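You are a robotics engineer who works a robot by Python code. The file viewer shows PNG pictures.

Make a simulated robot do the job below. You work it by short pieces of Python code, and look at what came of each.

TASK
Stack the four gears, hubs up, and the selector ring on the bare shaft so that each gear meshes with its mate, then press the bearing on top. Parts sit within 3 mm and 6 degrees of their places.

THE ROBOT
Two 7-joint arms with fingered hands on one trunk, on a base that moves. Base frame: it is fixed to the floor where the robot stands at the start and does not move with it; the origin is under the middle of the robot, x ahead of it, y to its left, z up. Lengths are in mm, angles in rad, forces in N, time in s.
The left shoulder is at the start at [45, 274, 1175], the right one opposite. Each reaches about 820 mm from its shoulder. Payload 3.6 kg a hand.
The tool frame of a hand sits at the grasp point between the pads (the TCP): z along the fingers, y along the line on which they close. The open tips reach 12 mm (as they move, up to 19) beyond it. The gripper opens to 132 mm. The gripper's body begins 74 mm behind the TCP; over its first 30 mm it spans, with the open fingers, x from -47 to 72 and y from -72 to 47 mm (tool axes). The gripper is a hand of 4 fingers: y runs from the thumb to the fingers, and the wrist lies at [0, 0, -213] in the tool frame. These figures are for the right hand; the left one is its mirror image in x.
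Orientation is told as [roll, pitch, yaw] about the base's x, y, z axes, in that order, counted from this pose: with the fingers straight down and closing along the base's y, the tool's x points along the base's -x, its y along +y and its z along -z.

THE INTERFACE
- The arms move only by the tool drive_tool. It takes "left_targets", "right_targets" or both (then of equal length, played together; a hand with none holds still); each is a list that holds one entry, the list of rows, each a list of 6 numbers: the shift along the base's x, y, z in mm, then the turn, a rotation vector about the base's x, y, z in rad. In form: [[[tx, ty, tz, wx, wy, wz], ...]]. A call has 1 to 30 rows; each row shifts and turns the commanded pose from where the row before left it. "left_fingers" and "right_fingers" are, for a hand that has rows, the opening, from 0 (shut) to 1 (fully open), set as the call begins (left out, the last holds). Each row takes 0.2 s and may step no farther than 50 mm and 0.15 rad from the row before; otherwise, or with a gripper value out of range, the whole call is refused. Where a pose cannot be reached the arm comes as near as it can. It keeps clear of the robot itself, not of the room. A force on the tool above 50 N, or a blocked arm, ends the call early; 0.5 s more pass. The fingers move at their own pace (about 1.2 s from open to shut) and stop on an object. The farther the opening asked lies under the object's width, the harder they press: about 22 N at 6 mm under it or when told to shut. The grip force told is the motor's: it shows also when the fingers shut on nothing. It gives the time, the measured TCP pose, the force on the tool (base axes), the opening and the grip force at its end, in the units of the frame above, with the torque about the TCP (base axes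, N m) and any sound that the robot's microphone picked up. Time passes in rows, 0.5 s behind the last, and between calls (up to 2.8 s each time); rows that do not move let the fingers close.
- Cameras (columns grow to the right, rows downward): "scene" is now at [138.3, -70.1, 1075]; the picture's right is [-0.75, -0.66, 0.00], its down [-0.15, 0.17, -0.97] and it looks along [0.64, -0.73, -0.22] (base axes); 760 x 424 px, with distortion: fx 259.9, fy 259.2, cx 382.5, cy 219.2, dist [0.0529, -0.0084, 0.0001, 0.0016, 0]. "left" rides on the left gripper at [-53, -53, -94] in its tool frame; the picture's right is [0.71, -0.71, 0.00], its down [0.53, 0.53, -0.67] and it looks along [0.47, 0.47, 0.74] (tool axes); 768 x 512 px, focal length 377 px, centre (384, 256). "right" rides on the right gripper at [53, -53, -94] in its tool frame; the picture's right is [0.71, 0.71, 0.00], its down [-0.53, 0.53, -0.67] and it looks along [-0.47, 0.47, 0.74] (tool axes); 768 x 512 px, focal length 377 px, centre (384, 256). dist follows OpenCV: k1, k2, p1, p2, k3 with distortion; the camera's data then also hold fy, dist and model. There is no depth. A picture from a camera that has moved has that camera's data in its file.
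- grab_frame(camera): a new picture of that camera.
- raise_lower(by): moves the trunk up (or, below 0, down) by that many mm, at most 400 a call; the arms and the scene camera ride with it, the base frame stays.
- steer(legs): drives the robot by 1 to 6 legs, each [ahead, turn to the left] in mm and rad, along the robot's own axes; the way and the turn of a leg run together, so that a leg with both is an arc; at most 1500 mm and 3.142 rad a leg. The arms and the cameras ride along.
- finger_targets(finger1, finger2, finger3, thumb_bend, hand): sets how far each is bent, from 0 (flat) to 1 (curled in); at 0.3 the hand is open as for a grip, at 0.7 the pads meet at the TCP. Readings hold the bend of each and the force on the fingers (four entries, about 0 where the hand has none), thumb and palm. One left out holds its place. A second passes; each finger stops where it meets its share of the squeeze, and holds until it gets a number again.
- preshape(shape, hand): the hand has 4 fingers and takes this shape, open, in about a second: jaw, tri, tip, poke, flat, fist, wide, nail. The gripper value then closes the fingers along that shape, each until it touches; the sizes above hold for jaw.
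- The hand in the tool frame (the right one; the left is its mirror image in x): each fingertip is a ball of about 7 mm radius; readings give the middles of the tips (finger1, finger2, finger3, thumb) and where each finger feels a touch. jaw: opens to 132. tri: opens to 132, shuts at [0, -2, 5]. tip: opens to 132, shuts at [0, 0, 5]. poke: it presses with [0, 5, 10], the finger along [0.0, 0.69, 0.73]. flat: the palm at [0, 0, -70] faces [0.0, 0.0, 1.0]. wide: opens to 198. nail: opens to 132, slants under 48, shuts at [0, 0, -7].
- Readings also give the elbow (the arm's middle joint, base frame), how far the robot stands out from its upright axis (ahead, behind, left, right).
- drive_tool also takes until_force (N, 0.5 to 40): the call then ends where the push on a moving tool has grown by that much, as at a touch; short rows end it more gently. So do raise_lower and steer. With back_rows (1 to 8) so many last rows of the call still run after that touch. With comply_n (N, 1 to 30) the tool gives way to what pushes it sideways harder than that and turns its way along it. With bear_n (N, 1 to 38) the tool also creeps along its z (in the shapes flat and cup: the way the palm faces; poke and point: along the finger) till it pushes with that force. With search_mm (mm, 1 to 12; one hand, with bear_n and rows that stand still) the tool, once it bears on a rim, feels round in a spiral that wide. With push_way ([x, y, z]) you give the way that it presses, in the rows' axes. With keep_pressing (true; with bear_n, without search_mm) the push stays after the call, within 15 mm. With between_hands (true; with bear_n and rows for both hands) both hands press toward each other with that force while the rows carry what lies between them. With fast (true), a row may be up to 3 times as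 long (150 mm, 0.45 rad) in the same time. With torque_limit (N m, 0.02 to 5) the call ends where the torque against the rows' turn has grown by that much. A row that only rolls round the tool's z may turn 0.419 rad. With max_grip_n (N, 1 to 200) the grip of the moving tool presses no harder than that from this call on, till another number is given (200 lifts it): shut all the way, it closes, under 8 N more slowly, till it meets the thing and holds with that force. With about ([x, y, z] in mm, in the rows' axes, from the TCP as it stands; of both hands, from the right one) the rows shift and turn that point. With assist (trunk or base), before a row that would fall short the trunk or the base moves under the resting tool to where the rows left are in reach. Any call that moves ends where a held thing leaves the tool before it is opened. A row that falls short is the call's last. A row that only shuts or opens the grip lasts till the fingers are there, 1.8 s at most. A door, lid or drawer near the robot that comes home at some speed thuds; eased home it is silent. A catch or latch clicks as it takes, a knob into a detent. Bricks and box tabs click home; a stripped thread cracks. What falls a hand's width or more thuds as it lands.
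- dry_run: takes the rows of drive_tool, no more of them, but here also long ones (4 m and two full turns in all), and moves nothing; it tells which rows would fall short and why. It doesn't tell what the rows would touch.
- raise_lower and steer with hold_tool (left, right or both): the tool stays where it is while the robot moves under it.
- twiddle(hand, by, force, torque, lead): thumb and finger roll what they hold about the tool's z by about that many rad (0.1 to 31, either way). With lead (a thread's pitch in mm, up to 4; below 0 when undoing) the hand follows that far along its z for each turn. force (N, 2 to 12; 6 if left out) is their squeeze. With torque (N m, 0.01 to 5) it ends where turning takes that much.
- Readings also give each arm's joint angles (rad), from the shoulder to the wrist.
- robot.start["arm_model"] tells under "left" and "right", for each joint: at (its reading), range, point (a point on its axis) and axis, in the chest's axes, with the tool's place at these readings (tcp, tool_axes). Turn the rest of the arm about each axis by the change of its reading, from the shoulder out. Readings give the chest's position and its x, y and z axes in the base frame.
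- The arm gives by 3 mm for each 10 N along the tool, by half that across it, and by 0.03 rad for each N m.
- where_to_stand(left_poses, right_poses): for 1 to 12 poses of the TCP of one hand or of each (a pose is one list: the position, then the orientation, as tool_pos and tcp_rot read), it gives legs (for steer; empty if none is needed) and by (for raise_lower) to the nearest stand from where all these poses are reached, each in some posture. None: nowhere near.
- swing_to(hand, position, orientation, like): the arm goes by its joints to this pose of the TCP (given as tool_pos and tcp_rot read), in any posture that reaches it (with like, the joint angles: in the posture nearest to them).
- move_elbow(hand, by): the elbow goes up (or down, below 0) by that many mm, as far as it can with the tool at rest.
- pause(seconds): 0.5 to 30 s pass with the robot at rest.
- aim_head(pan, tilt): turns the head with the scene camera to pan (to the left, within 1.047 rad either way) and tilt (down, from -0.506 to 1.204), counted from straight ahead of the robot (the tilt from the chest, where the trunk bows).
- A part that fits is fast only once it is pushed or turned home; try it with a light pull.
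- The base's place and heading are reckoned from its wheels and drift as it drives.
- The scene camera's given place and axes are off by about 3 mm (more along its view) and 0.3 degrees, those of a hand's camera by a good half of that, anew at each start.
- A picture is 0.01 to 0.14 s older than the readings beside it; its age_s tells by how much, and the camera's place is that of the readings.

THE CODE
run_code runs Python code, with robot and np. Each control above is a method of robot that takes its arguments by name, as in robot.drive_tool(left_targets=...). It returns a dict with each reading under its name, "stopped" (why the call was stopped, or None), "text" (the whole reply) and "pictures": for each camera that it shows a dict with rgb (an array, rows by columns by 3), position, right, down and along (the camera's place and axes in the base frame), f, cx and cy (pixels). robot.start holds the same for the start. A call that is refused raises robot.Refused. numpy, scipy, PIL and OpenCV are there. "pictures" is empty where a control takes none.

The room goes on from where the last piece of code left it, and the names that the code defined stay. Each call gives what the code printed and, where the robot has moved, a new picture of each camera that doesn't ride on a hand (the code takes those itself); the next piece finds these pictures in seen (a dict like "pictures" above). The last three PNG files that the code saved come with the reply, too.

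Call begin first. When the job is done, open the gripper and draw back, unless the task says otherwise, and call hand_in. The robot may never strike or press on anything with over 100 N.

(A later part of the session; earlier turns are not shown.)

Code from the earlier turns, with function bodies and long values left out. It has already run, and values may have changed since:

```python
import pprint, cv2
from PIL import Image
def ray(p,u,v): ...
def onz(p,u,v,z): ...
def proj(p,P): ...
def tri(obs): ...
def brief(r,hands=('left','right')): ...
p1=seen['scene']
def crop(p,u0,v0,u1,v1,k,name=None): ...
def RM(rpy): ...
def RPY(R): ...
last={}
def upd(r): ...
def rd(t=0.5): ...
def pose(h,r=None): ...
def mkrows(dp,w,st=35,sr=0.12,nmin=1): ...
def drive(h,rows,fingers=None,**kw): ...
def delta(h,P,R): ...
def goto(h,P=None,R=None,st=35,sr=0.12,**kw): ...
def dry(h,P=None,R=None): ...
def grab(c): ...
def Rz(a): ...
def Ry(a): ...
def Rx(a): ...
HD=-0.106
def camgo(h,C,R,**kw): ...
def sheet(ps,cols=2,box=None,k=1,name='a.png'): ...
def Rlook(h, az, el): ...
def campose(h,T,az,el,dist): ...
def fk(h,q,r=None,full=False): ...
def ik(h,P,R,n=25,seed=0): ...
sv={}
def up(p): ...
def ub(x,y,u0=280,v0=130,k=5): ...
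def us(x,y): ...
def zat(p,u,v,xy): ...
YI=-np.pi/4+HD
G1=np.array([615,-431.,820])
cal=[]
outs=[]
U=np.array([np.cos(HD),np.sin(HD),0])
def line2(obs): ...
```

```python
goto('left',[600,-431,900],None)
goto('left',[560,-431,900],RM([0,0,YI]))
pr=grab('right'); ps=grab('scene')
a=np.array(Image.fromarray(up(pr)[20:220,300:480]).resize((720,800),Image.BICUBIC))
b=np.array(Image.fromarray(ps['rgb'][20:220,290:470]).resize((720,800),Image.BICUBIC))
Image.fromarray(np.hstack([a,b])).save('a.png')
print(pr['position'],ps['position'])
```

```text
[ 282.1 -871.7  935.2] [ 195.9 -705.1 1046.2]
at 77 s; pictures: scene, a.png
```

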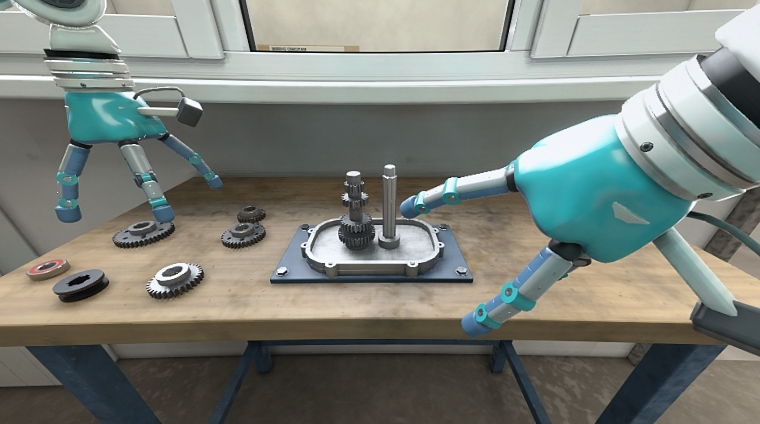

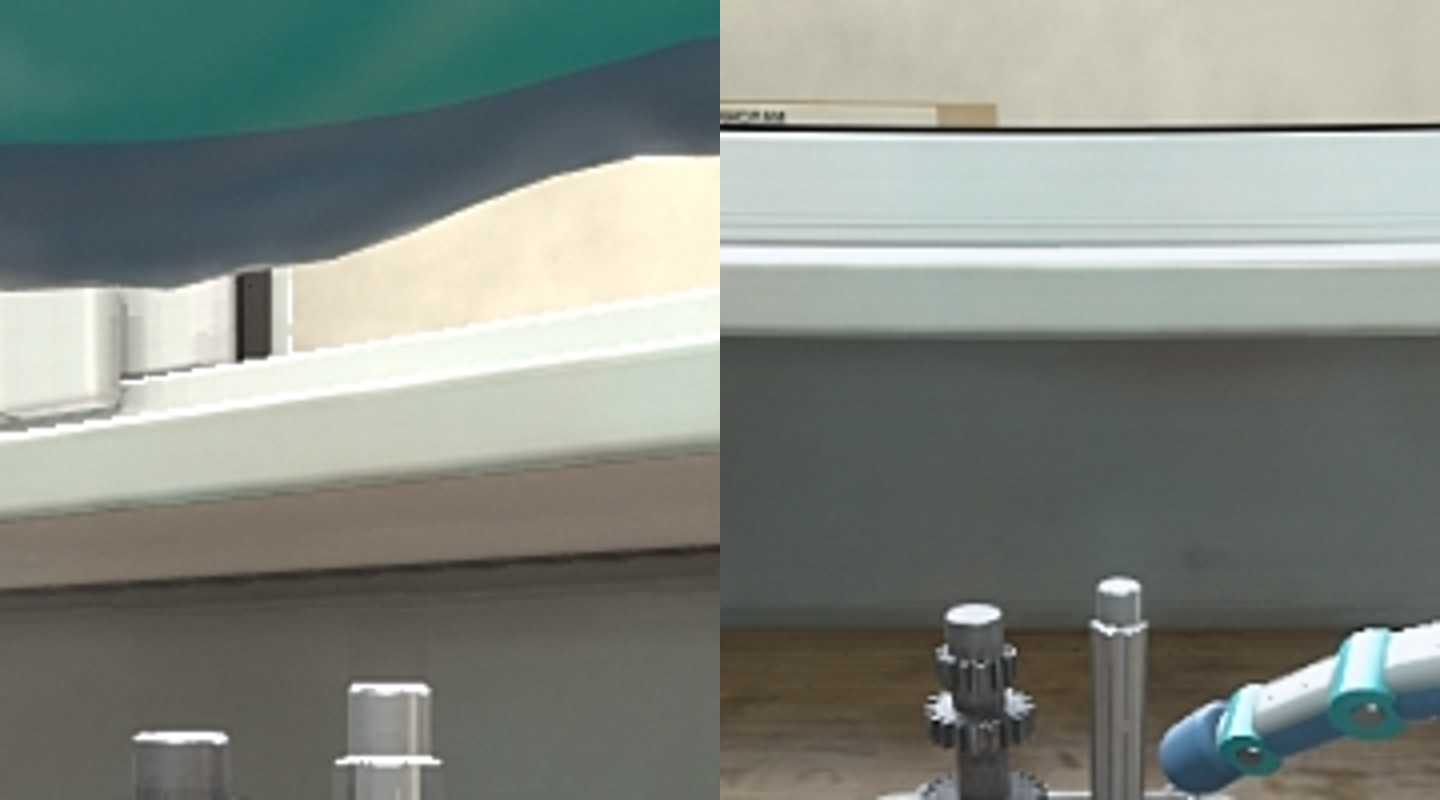

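```python
def ur(x,y): return 768-(300+x/4),512-(20+y/4)
def usc(x,y): return 290+(x-720)/4,20+y/4
print('top',line2([(pr,*ur(360,385)),(ps,*usc(1080,262))]),'bottom',line2([(pr,*ur(360,485)),(ps,*usc(1080,335))]))
o,d=ray(pr,*ur(360,568)); t=(1010-o[2])/d[2]; print('wall u', (o+t*d)@U)
print(onz(ps,380,178,800)@U)
for p in cal: print(p['position'],np.array(p['position'])@U)
```

```text
top [ 760.848 1031.404] bottom [ 765.049 1003.629]
wall u 1038.310817078079
957.358247237753
[ 605.7 -503.4  994. ] 655.5608922642849
[ 605.9 -509.5  941.4] 656.4051595297711
[ 691.4 -440.6  943.9] 734.1355392709162
[ 687.4 -437.8  992.3] 729.8617457328102
[ 633.8 -360.3  993. ] 668.3629640014736
[ 631.3 -356.9  943.5] 665.5172703856006
at 77 s; pictures: none, as the robot has not moved
```

```python
goto('left',[540,-470,940],RM([0,0,YI]))
ims_=[]
for sh in ('poke','tip','nail','tri'):
    r=upd(robot.preshape(shape=sh,hand='left')); print(sh,r['left_bend'],r['left_fingertips'],r['left_opening'])
    ims_.append(grab('scene')['rgb'][0:260,0:300])
r=upd(robot.preshape(shape='jaw',hand='left'))
for b in (0,0.15,0.45,0.55,0.62):
    r=upd(robot.finger_targets(finger1=b,hand='left')); print(b,r['left_bend'],r['left_fingertips'])
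r=upd(robot.preshape(shape='jaw',hand='left'))
sheet(ims_,k=2.5)
```

```text
poke [0.77, 0.77, 0.77, 0.88] [[-18.6, -0.1, -26.0], [-0.4, 18.4, -25.7], [18.1, -0.6, -26.4], [-0.2, 2.3, 5.8]] 0.1
tip [0.12, 0.32, 0.12, 0.31] [[-89.2, 0.2, -3.7], [-0.6, 68.8, 5.6], [89.7, -0.9, -4.2], [0.0, -70.5, 6.2]] 129.0
nail [0.05, 0.3, 0.05, 0.31] [[-95.7, -0.4, -8.8], [0.8, 72.9, 5.6], [95.9, 0.0, -9.7], [-0.4, -71.6, 5.1]] 130.7
tri [0.29, 0.3, 0.29, 0.29] [[-74.2, 0.5, 5.5], [0.8, 72.9, 5.6], [73.5, -0.1, 4.4], [0.0, -72.2, 5.4]] 131.1
0 [0.06, 0.3, 0.3, 0.23] [[-96.7, -0.2, -9.7], [0.8, 72.9, 5.6], [72.8, -0.2, 4.8], [0.2, -72.5, 5.5]]
0.15 [0.15, 0.3, 0.3, 0.25] [[-87.1, -0.3, -3.0], [0.8, 72.9, 5.6], [72.8, -0.2, 4.8], [0.2, -72.5, 5.5]]
0.45 [0.36, 0.3, 0.3, 0.31] [[-62.9, 0.4, 6.7], [0.8, 72.9, 5.6], [72.8, -0.2, 4.8], [0.2, -72.5, 5.5]]
0.55 [0.55, 0.3, 0.3, 0.32] [[-32.1, 0.1, 4.2], [0.8, 72.9, 5.6], [72.8, -0.2, 4.8], [0.2, -72.5, 5.5]]
0.62 [0.62, 0.3, 0.3, 0.32] [[-19.1, 0.1, 4.7], [0.8, 72.9, 5.6], [72.8, -0.2, 4.8], [0.2, -72.5, 5.5]]
at 89 s; pictures: scene, a.png
```

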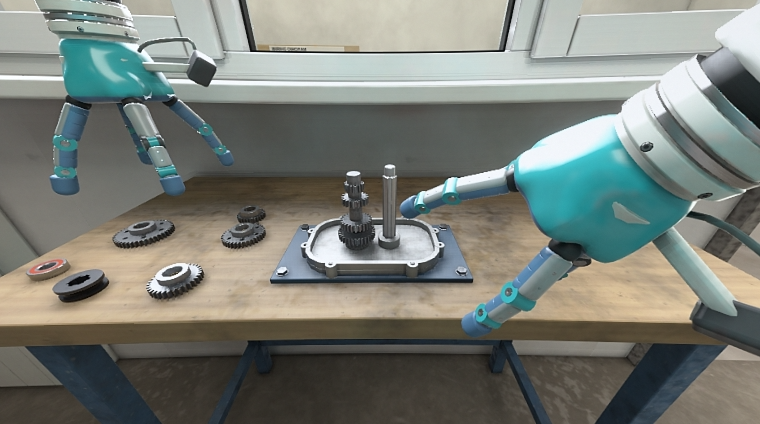

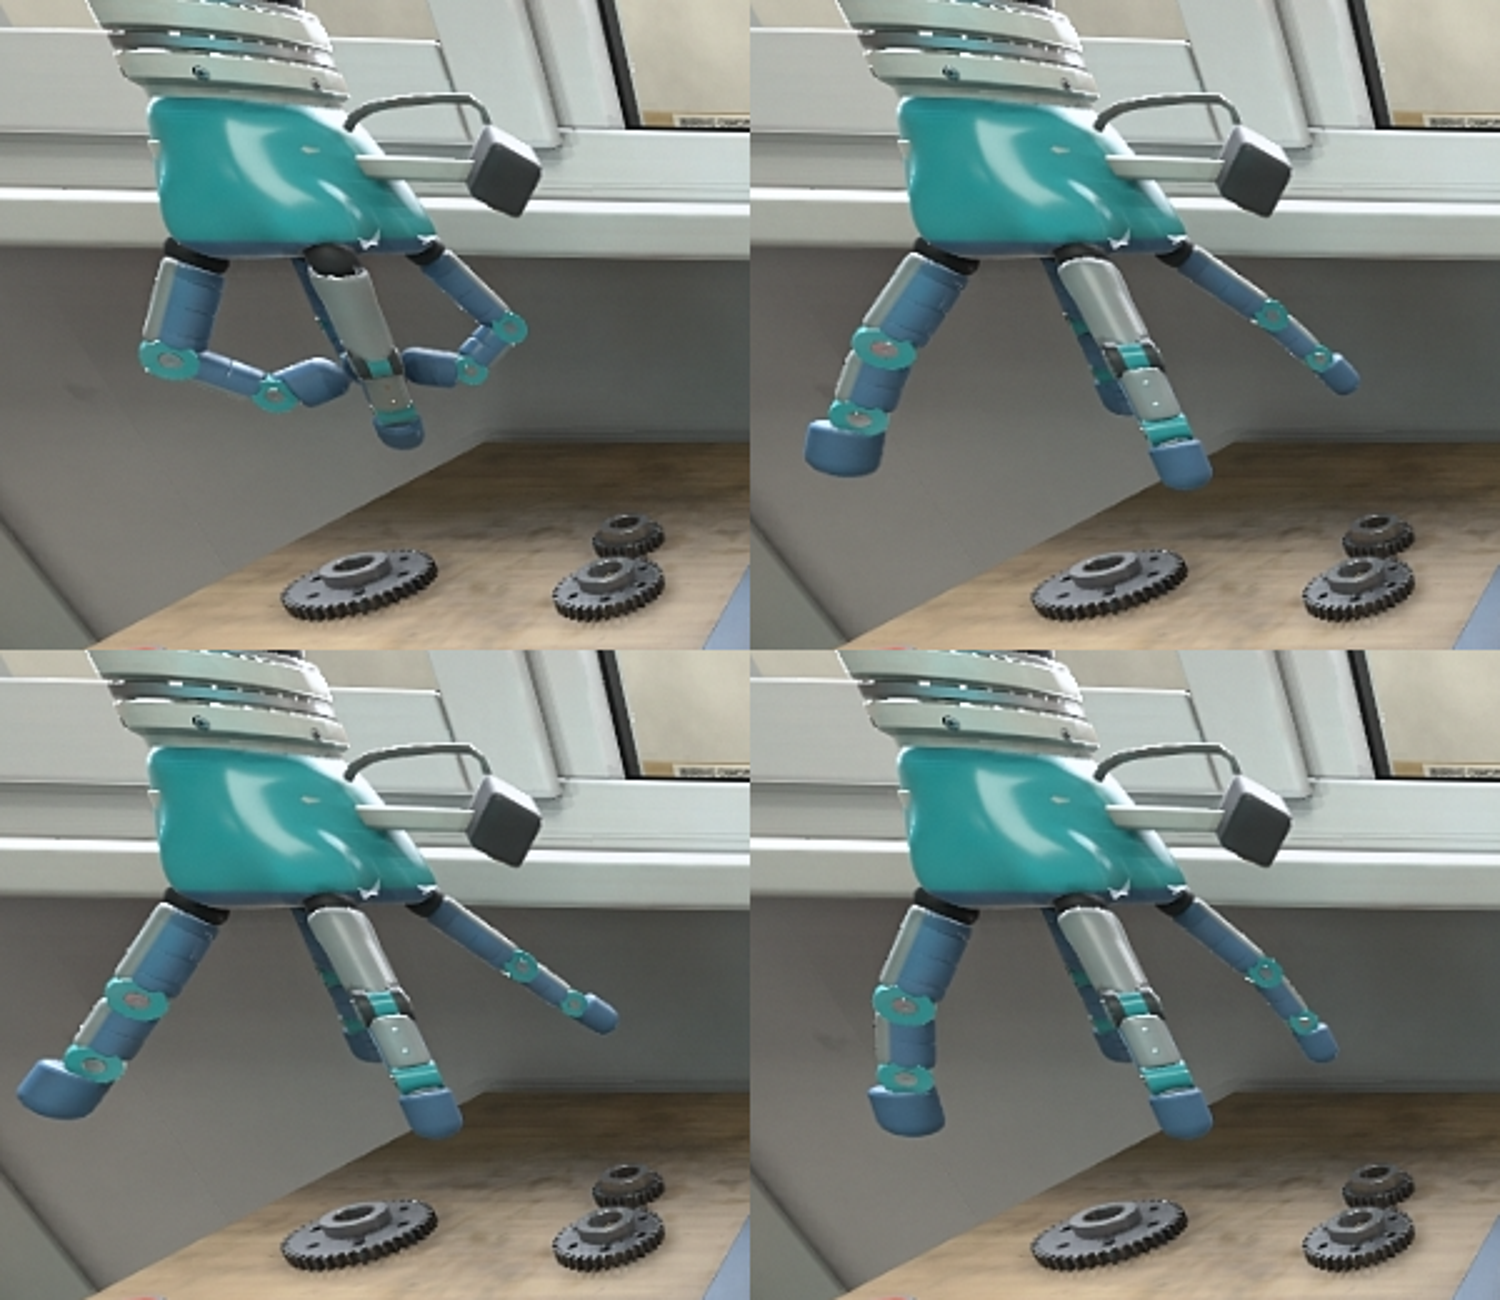

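```python
goto('left',[540,-470,900],RM([0,0,YI+1.5]))
Rp=Rz(HD)@Ry(-0.31)@Rz(-HD)@RM([0,0,YI+np.pi])
goto('left',[560,-480,880],Rp)
r=upd(robot.preshape(shape='poke',hand='left'))
tipT=np.array(r['left_fingertips'][3]); print(tipT)
G1=np.array([671,-501,820.])
Ph=G1+[0,0,22]-Rp@tipT
print(dry('left',Ph,Rp))
goto('left',Ph+[-50,5,0],Rp)
goto('left',Ph,Rp,st=12,until_force=5); rd(); brief(last,['left'])
pl=grab('left'); pr=grab('right')
def tipw(h='left',i=3):
    p,R=pose(h); return p+R@np.array(last[h+'_fingertips'][i])
print(tipw(),proj(pl,G1),proj(pl,tipw()))
Image.fromarray(pl['rgb']).resize((1536,1024),Image.BICUBIC).save('a.png')
```

```text
[0.2 2.1 5.4]
every row is in reach
left fingertips at the last pose, as now bent (base frame): [[652.0, -484.0, 868.0], [650.0, -509.0, 865.0], [673.0, -512.0, 875.0], [670.0, -500.0, 841.0]]
t=101.1 stopped=None 
 left pos [671.2, -498.4, 846.9] rot [-0.225, 0.217, 2.231] F [0.4, 0.1, -0.2] T [0.01, -0.02, 0.0] open 0.0 grip 0.0
[ 672.786 -498.551  841.95 ] [[364.6   193.197]] [[386.872 220.401]]
at 101 s; pictures: scene, a.png
```

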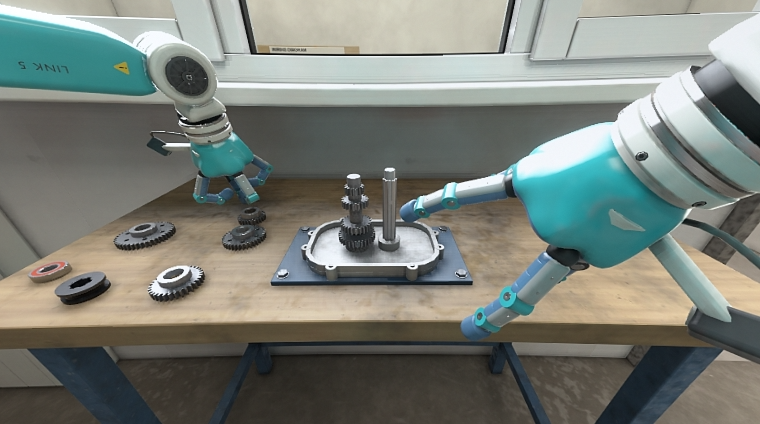

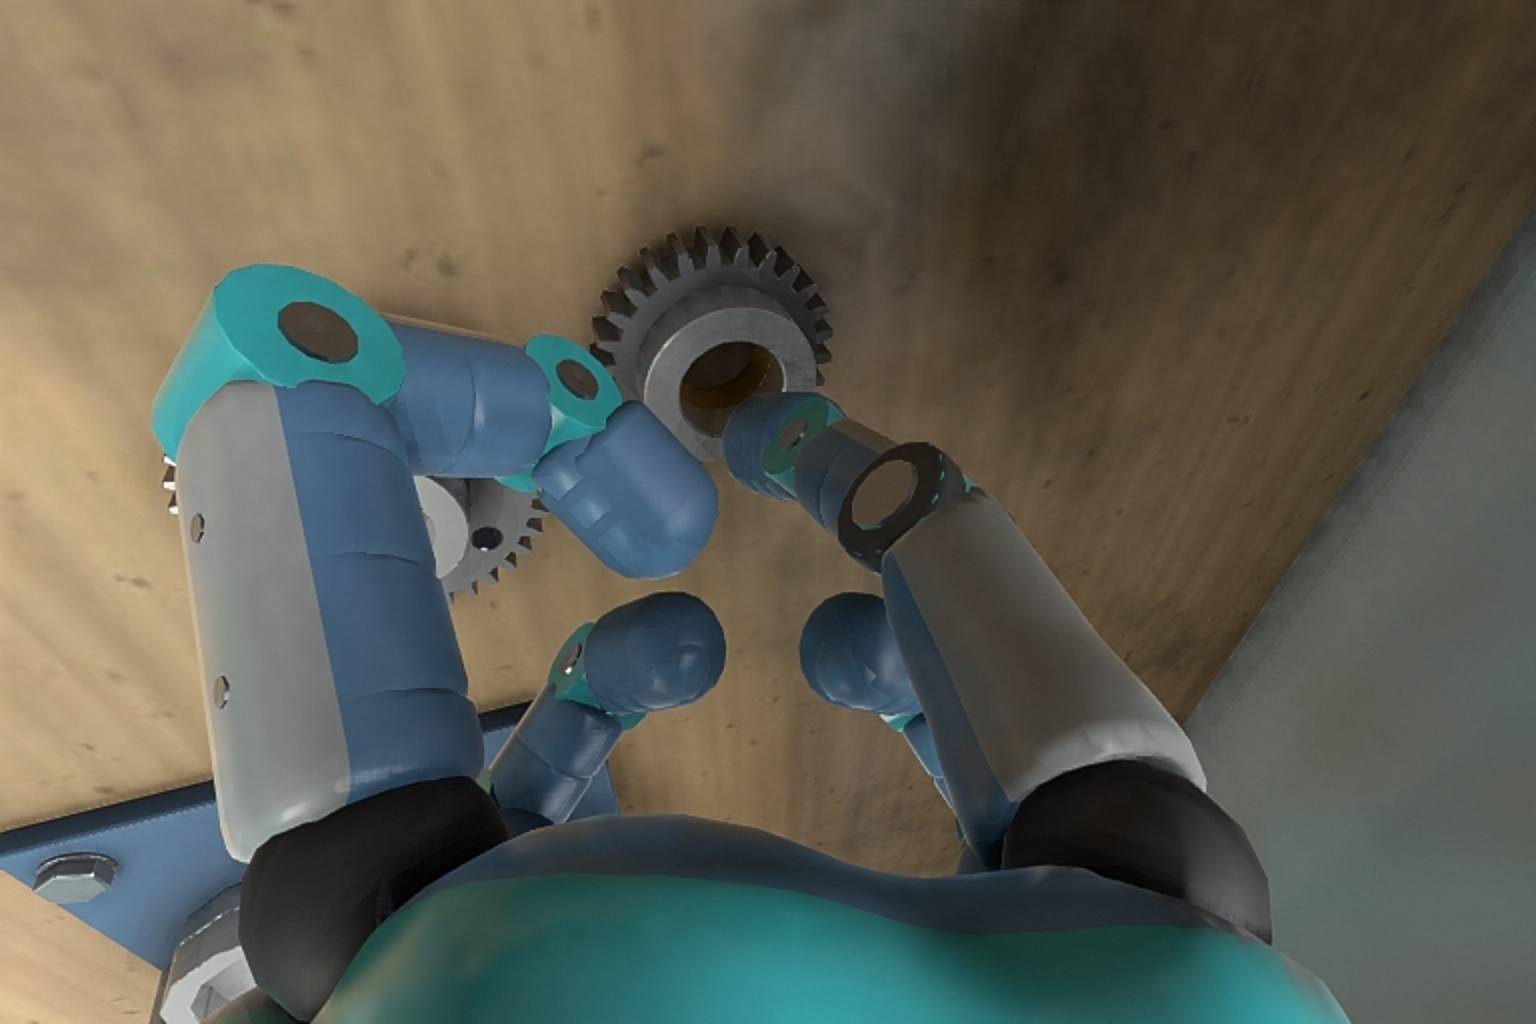

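```python
def mv(h,d,w=(0,0,0),st=10,sr=0.1,**kw): return drive(h,mkrows(np.array(d,float),np.array(w,float),st,sr),**kw)
d=np.array([671,-501,832])-tipw(); mv('left',d); print(tipw())
d=np.array([671,-501,832])-tipw(); mv('left',d); print(tipw())
r=mv('left',[0,0,-13.5],st=1.5,until_force=3); print(tipw()); brief(r,['left']); print(r['left_finger forces'])
pl=grab('left'); crop(pl,244,130,524,330,4,'a.png')
```

```text
[ 670.985 -501.254  832.65 ]
[ 670.785 -501.354  832.55 ]
[ 670.686 -502.351  817.85 ]
t=104.2 stopped=None 
 left pos [669.1, -502.2, 822.8] rot [-0.225, 0.217, 2.231] F [0.4, 0.1, 0.6] T [0.04, 0.04, -0.01] open 0.0 grip 0.0
[0.0, 0.1, 0.0, 0.0, 0.0, 0.0]
at 104 s; pictures: scene, a.png
```

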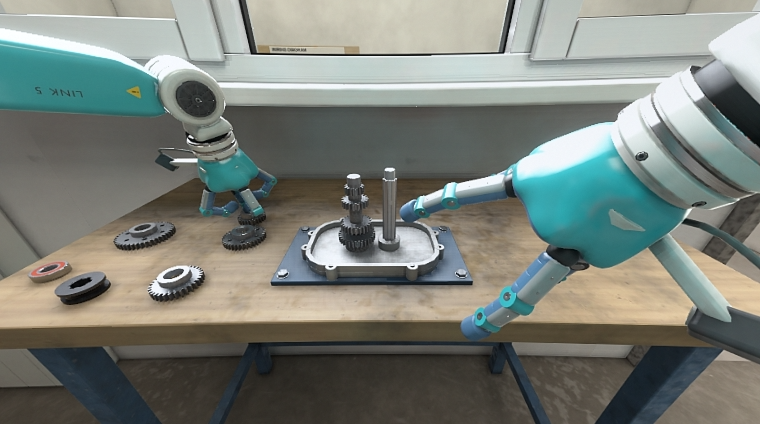

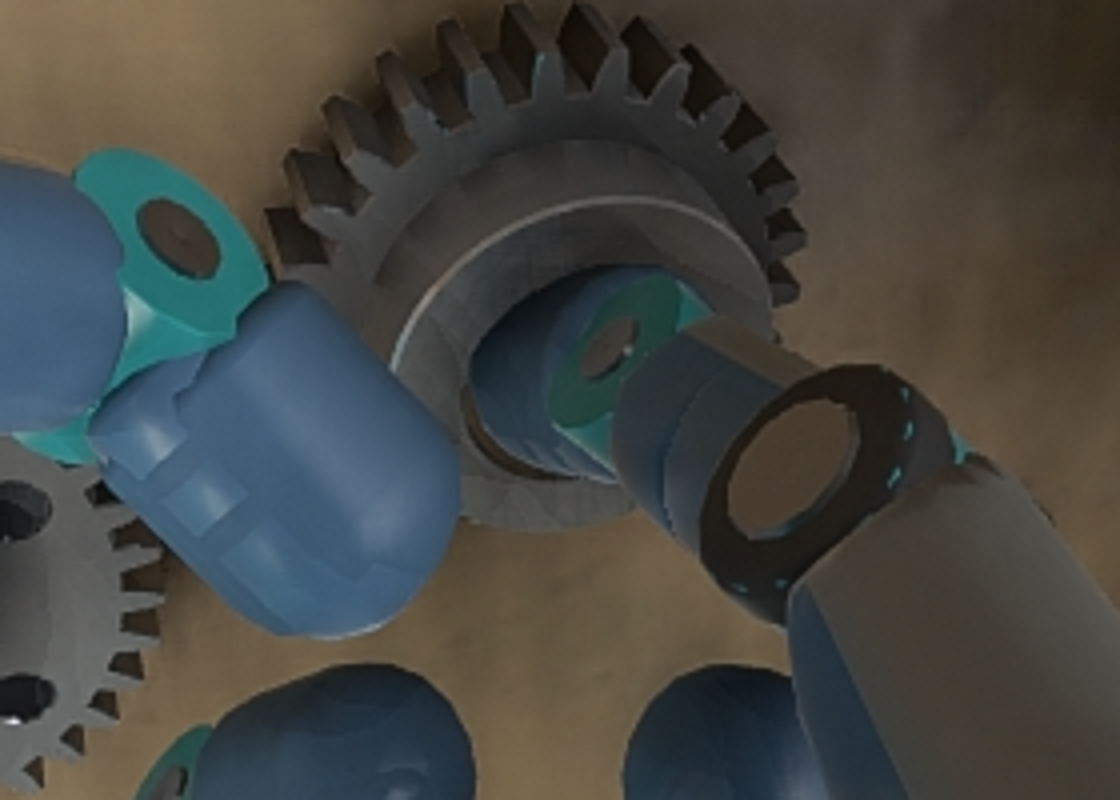

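```python
d=np.array([660,-450,818])-tipw(); r=mv('left',d,st=5,until_force=6); print(tipw(),r['left_wrist_force'])
d=np.array([597,-432,818])-tipw(); r=mv('left',d,st=5,until_force=6); print(tipw(),r['left_wrist_force'])
mv('left',[2,0.6,0]); mv('left',[0,0,40],st=6)
pl=grab('left'); Image.fromarray(pl['rgb']).save('a.png')
```

```text
[ 658.374 -449.009  819.152] [0.8, -0.5, 0.4]
[ 596.597 -432.924  818.086] [0.4, -0.3, 0.3]
at 112 s; pictures: scene, a.png
```

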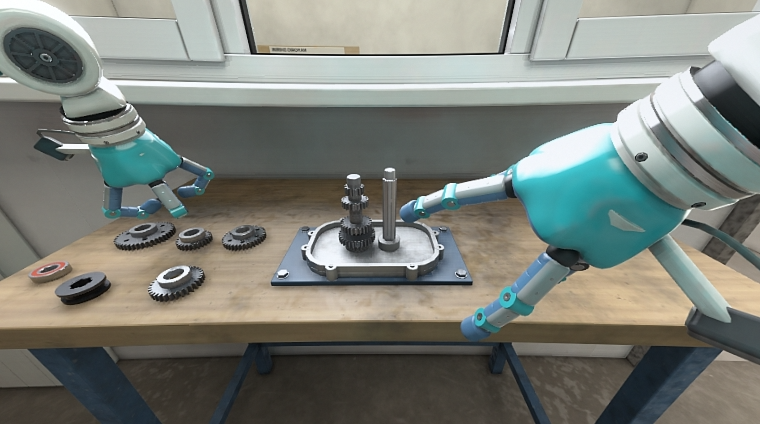

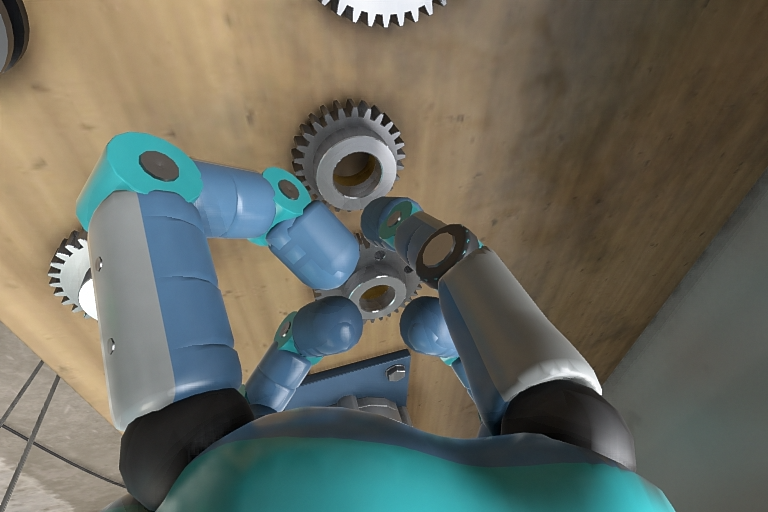

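```python
Gs=onz(pl,356,173,820); print(Gs)
r=upd(robot.preshape(shape='jaw',hand='left'))
def fine(h,P,R=None,tol=0.6,n=3,**kw):
    r=goto(h,P,R,**kw)
    for i in range(n):
        if r['stopped']: break
        dp,w=delta(h,P,R)
        if np.abs(dp).max()<tol and np.abs(w).max()<0.005: break
        r=drive(h,mkrows(dp,w)+[[0]*6])
    return r
cal=[]
for yaw,z in [(YI+np.pi,880),(YI+np.pi,845),(YI+1.57,845),(YI,845),(YI,880)]:
    fine('left',[Gs[0],Gs[1],z],RM([0,0,yaw])); rd(); cal.append(grab('left')); print(last['left_tool_pos'],last['left_tcp_rot'])
outs=[]
for p in cal:
    u,v=proj(p,Gs)[0]; u0,v0=int(u)-90,max(int(v)-80,0); p['box']=(u0,v0); outs.append(p['rgb'][v0:v0+160,u0:u0+180])
sheet(outs,cols=3,k=3); print([p['box'] for p in cal])
```

```text
[ 601.15  -433.151  820.   ]
[599.8, -433.6, 880.1] [-0.002, -0.002, 2.25]
[601.2, -433.7, 844.7] [-0.002, 0.0, 2.251]
[600.5, -433.3, 844.9] [0.003, 0.001, 0.677]
[601.3, -432.6, 844.9] [-0.002, -0.003, -0.895]
[601.4, -433.5, 879.7] [0.003, 0.002, -0.894]
[(299, 67), (292, 110), (290, 112), (296, 114), (295, 71)]
at 131 s; pictures: scene, a.png
```

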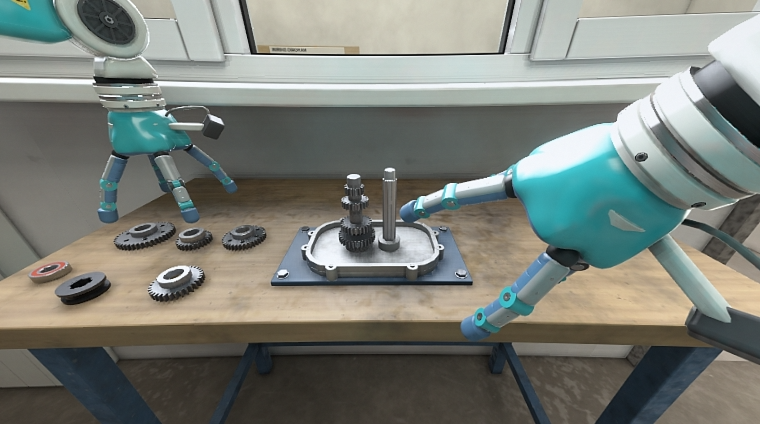

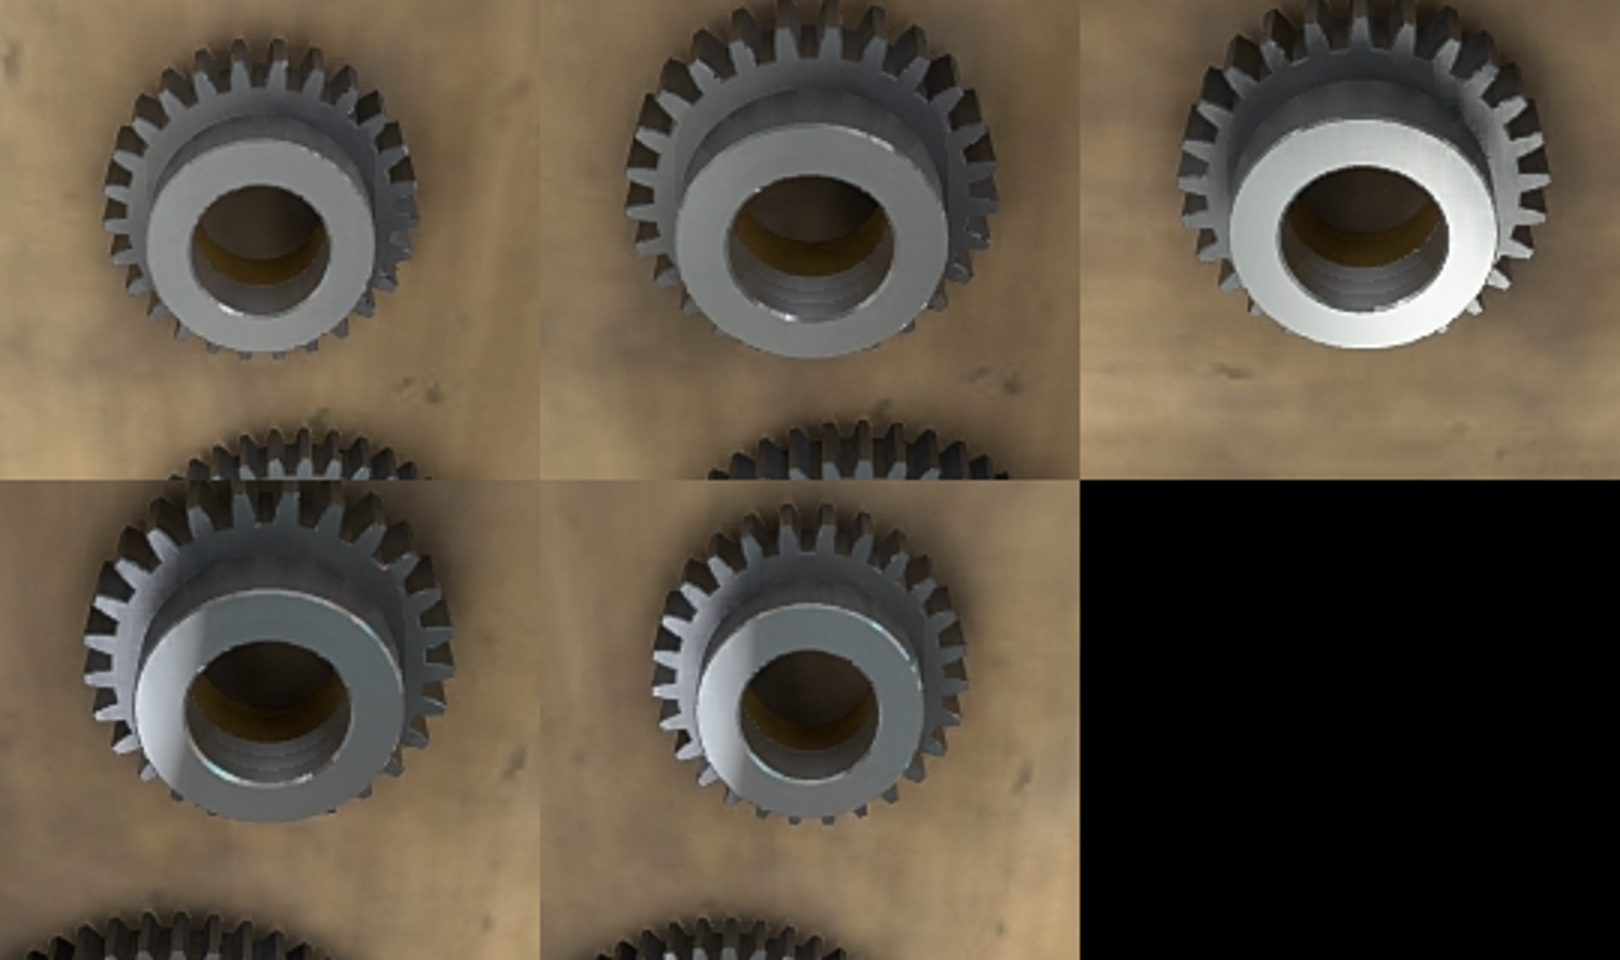

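```python
from scipy.ndimage import map_coordinates, gaussian_filter
from scipy.optimize import minimize
def samp(p,P,img=None):
    uv=proj(p,P); img=p['rgb'].astype(float) if img is None else img
    if img.ndim==2: return map_coordinates(img,[uv[:,1]-.5,uv[:,0]-.5],order=1,mode='nearest')
    return np.stack([map_coordinates(img[...,c],[uv[:,1]-.5,uv[:,0]-.5],order=1,mode='nearest') for c in range(3)],1)
def circ(c,r,a): return np.stack([c[0]+r*np.cos(a),c[1]+r*np.sin(a),c[2]+0*a],1)
def escore(p,img,c,r,a,d=0.35):
    return np.sqrt(np.linalg.norm(samp(p,circ(c,r+d,a),img)-samp(p,circ(c,r-d,a),img),axis=1)+4).mean()
def cfit(p,c,radii,a=None,rng=2.5,fitscale=True):
    a=np.linspace(0,2*np.pi,120,endpoint=False) if a is None else a
    img=gaussian_filter(p['rgb'].astype(float),(0.6,0.6,0))
    f=lambda x:-sum(escore(p,img,[x[0],x[1],c[2]],r*(x[2] if fitscale else 1),a) for r in radii)
    best=min(([c[0]+i,c[1]+j,1] for i in np.arange(-rng,rng+.1,.5) for j in np.arange(-rng,rng+.1,.5)),key=f)
    b=np.array(best); s_=minimize(f,b,method='Nelder-Mead',options=dict(initial_simplex=[b,b+[.3,0,0],b+[0,.3,0],b+[0,0,.01]],xatol=.01,fatol=1e-3))
    return s_.x,-s_.fun
def ortho(p,c,half=40,res=0.1):
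    # top-down rectified view at height c[2]: picture up = +x, left = +y
    g=np.arange(half,-half,-res)-res/2; X,Y=np.meshgrid(g,g,indexing='ij')
    P=np.stack([c[0]+X.ravel(),c[1]+Y.ravel(),np.full(X.size,c[2])],1)
    return np.clip(samp(p,P),0,255).astype(np.uint8).reshape(len(g),len(g),3).copy()
def ring_(im,half,res,r,off=(0,0),col=(255,0,0)):
    n=im.shape[0]; cv2.circle(im,(int((n/2-.5-off[1]/res)*16),int((n/2-.5-off[0]/res)*16)),int(r/res*16),col,1,cv2.LINE_AA,4); return im
outs=[];obs=[]
for p in cal:
    x,sc=cfit(p,Gs,[10.4,16.8]); print(x,sc)
    obs.append((p,*proj(p,[x[0],x[1],820])[0]))
    im=ortho(p,[x[0],x[1],820],26); ring_(im,26,.1,10.4*x[2]); ring_(im,26,.1,16.8*x[2]); outs.append(im)
print(tri(obs)); sheet(outs,cols=3)
```

```text
[ 599.532 -434.857    0.989] 18.20177699441925
[ 601.133 -434.299    0.977] 16.8730767607499
[ 601.068 -434.55     0.974] 23.939835091468826
[ 601.685 -433.907    1.003] 14.983295730022508
[ 601.09  -433.835    0.982] 17.577833726008635
(array([ 600.927, -434.318,  820.474]), [1.4, 0.4, 0.4, 0.7, 0.2])
at 131 s; pictures: a.png
```

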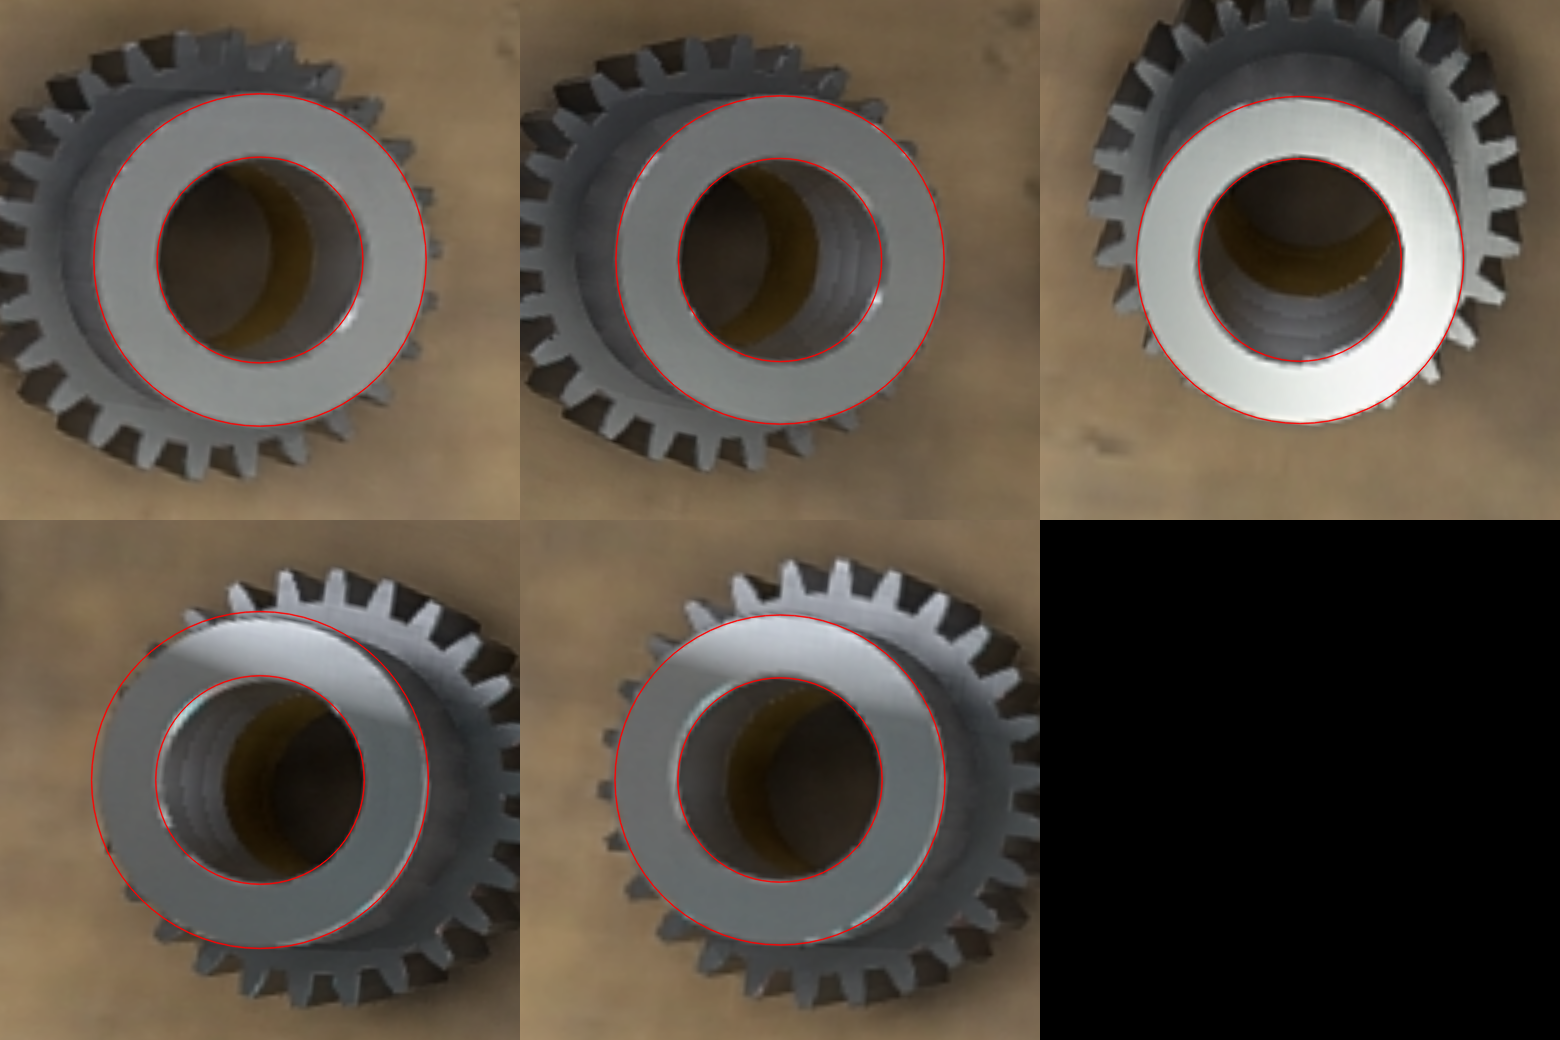

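```python
Gs=np.array([601.1,-434.2,820])
goto('left',[570,-470,1000],RM([0,0,YI]))
shv=[]
for yaw,z in [(YI,975),(YI,950),(YI+1.57,950),(YI-1.2,950),(YI+np.pi,975)]:
    t=dry('left',[532,-750.4,z],RM([0,0,yaw]))
    if not t.startswith('every'): print(t); continue
    if yaw!=YI: goto('left',[532,-750.4,985],None); goto('left',None,RM([0,0,yaw]))
    fine('left',[532,-750.4,z],RM([0,0,yaw]),st=25); rd(); shv.append(grab('left')); print(last['left_tool_pos'],last['left_tcp_rot'],last['left_joint angles'])
sheet(shv,cols=3,box=(234,30,534,380),k=1.8)
```

```text
[532.6, -752.2, 975.0] [0.0, -0.001, -0.896] [1.625, 0.286, -1.232, 1.101, -1.573, 1.613, -1.23]
[531.2, -751.6, 950.6] [-0.003, 0.0, -0.892] [1.59, 0.279, -1.255, 1.112, -1.592, 1.578, -1.22]
[531.1, -749.3, 948.0] [-0.001, -0.005, 0.685] [1.599, 0.284, -1.279, 1.117, -1.578, 1.56, 0.36]
[532.9, -749.8, 950.7] [0.0, 0.002, -2.096] [1.6, 0.286, -1.276, 1.117, -1.574, 1.564, -2.421]
left hand would fall short: row 3, 4, 5, 6, 7 (row 3: joint 7 at its end (1 is at the shoulder); short by 3.0 mm and 0.244 rad; another posture of the arm reaches the last pose; with assist the robot looks for a place from which the rows are in reach)
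left fingertips at the last pose, as now bent (base frame): [[485.0, -693.0, 970.0], [474.0, -795.0, 970.0], [577.0, -806.0, 970.0], [588.0, -703.0, 970.0]]
at 157 s; pictures: scene, a.png
```

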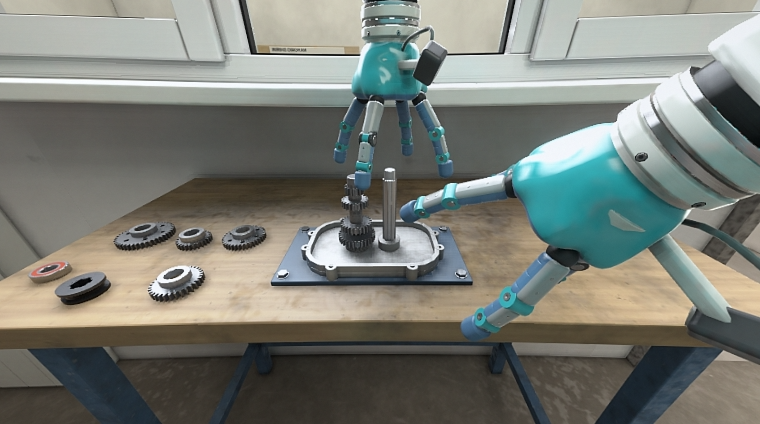

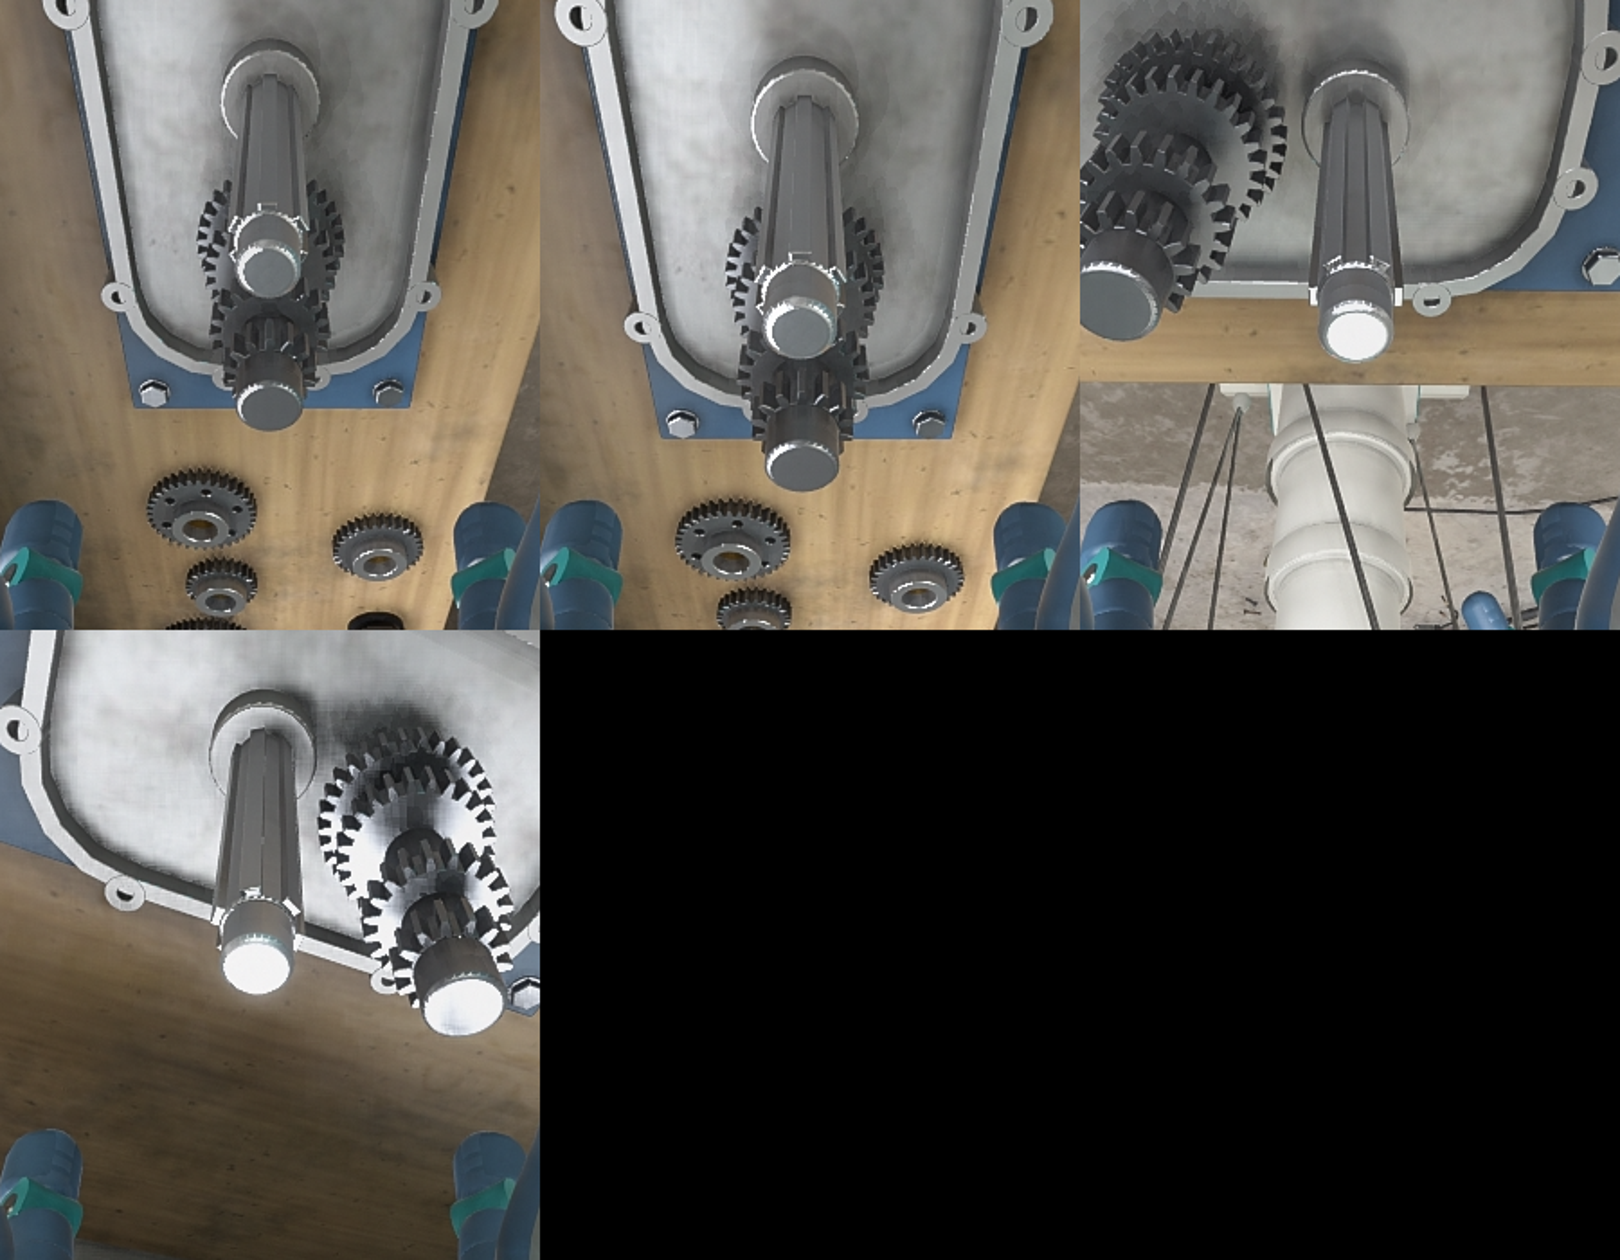

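```python
obs=[];obl=[];outs=[]
for p in shv:
    x,sc=cfit(p,[532,-750.4,942],[6.5],fitscale=False); obs.append((p,*proj(p,[x[0],x[1],942])[0]))
    y,sc=cfit(p,[537,-702.4,932.5],[8.0],fitscale=False); obl.append((p,*proj(p,[y[0],y[1],932.5])[0])); print(x,y)
    im=ortho(p,[x[0],x[1],942],12,.06); ring_(im,12,.06,6.5); outs.append(im)
for p in shv:
    im=ortho(p,[532,-750.4,928.4],12,.06); ring_(im,12,.06,10); outs.append(im)
print(tri(obs),tri(obl)); sheet(outs,cols=4)
```

```text
[ 531.601 -752.052    1.008] [ 536.285 -704.545    1.006]
[ 532.46  -752.795    1.004] [ 537.234 -705.352    1.02 ]
[ 535.717 -751.606    0.942] [ 539.446 -704.098    1.006]
[ 529.558 -752.314    1.002] [ 535.779 -705.69     1.018]
(array([ 532.447, -750.97 ,  938.537]), [1.0, 0.6, 0.8, 0.8]) (array([ 537.4  , -703.202,  930.155]), [1.1, 0.3, 0.6, 1.0])
at 157 s; pictures: a.png
```

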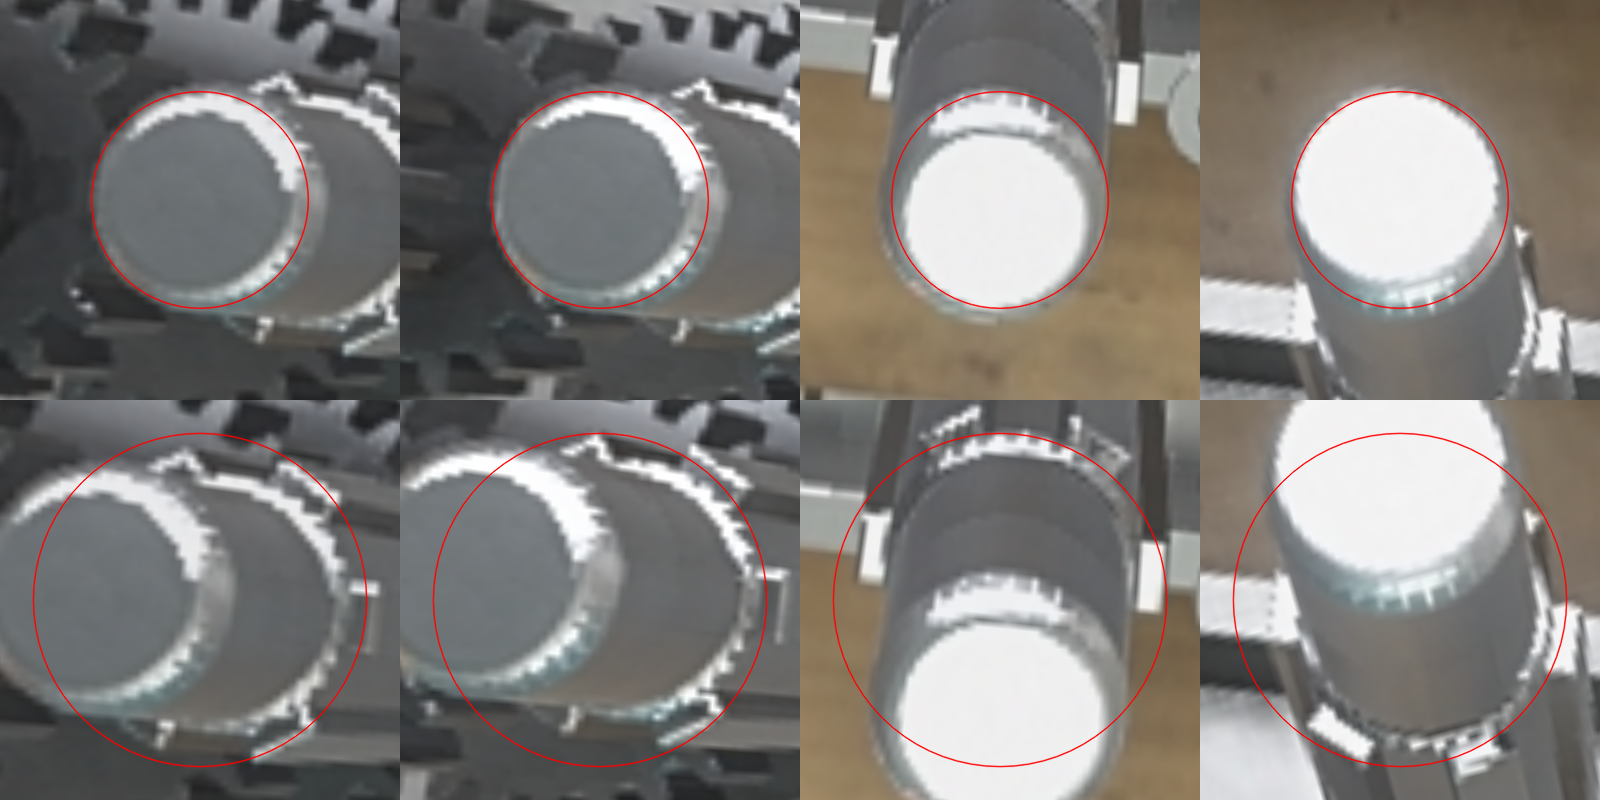

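```python
obs=[];obl=[]
for p in shv:
    x,sc=cfit(p,[532,-751,941],[5.7],fitscale=True,rng=3); obs.append((p,*proj(p,[x[0],x[1],941])[0])); print(x)
print(tri(obs))
S=tri(obs)[0]
L=np.array([537.4,-703.2,931])
outs=[]
for z in (840.5,860.5,897.5,917.5):
    for p in shv[1:]:
        im=ortho(p,[L[0]-1,L[1]-8,z],32,.16); outs.append(im)
sheet(outs,cols=3)
```

```text
[ 531.025 -750.919    1.042]
[ 531.959 -751.43     1.023]
[ 533.977 -751.24     0.972]
[ 531.092 -751.847    1.039]
(array([ 531.977, -750.908,  939.627]), [1.1, 0.4, 0.9, 0.7])
at 157 s; pictures: a.png
```

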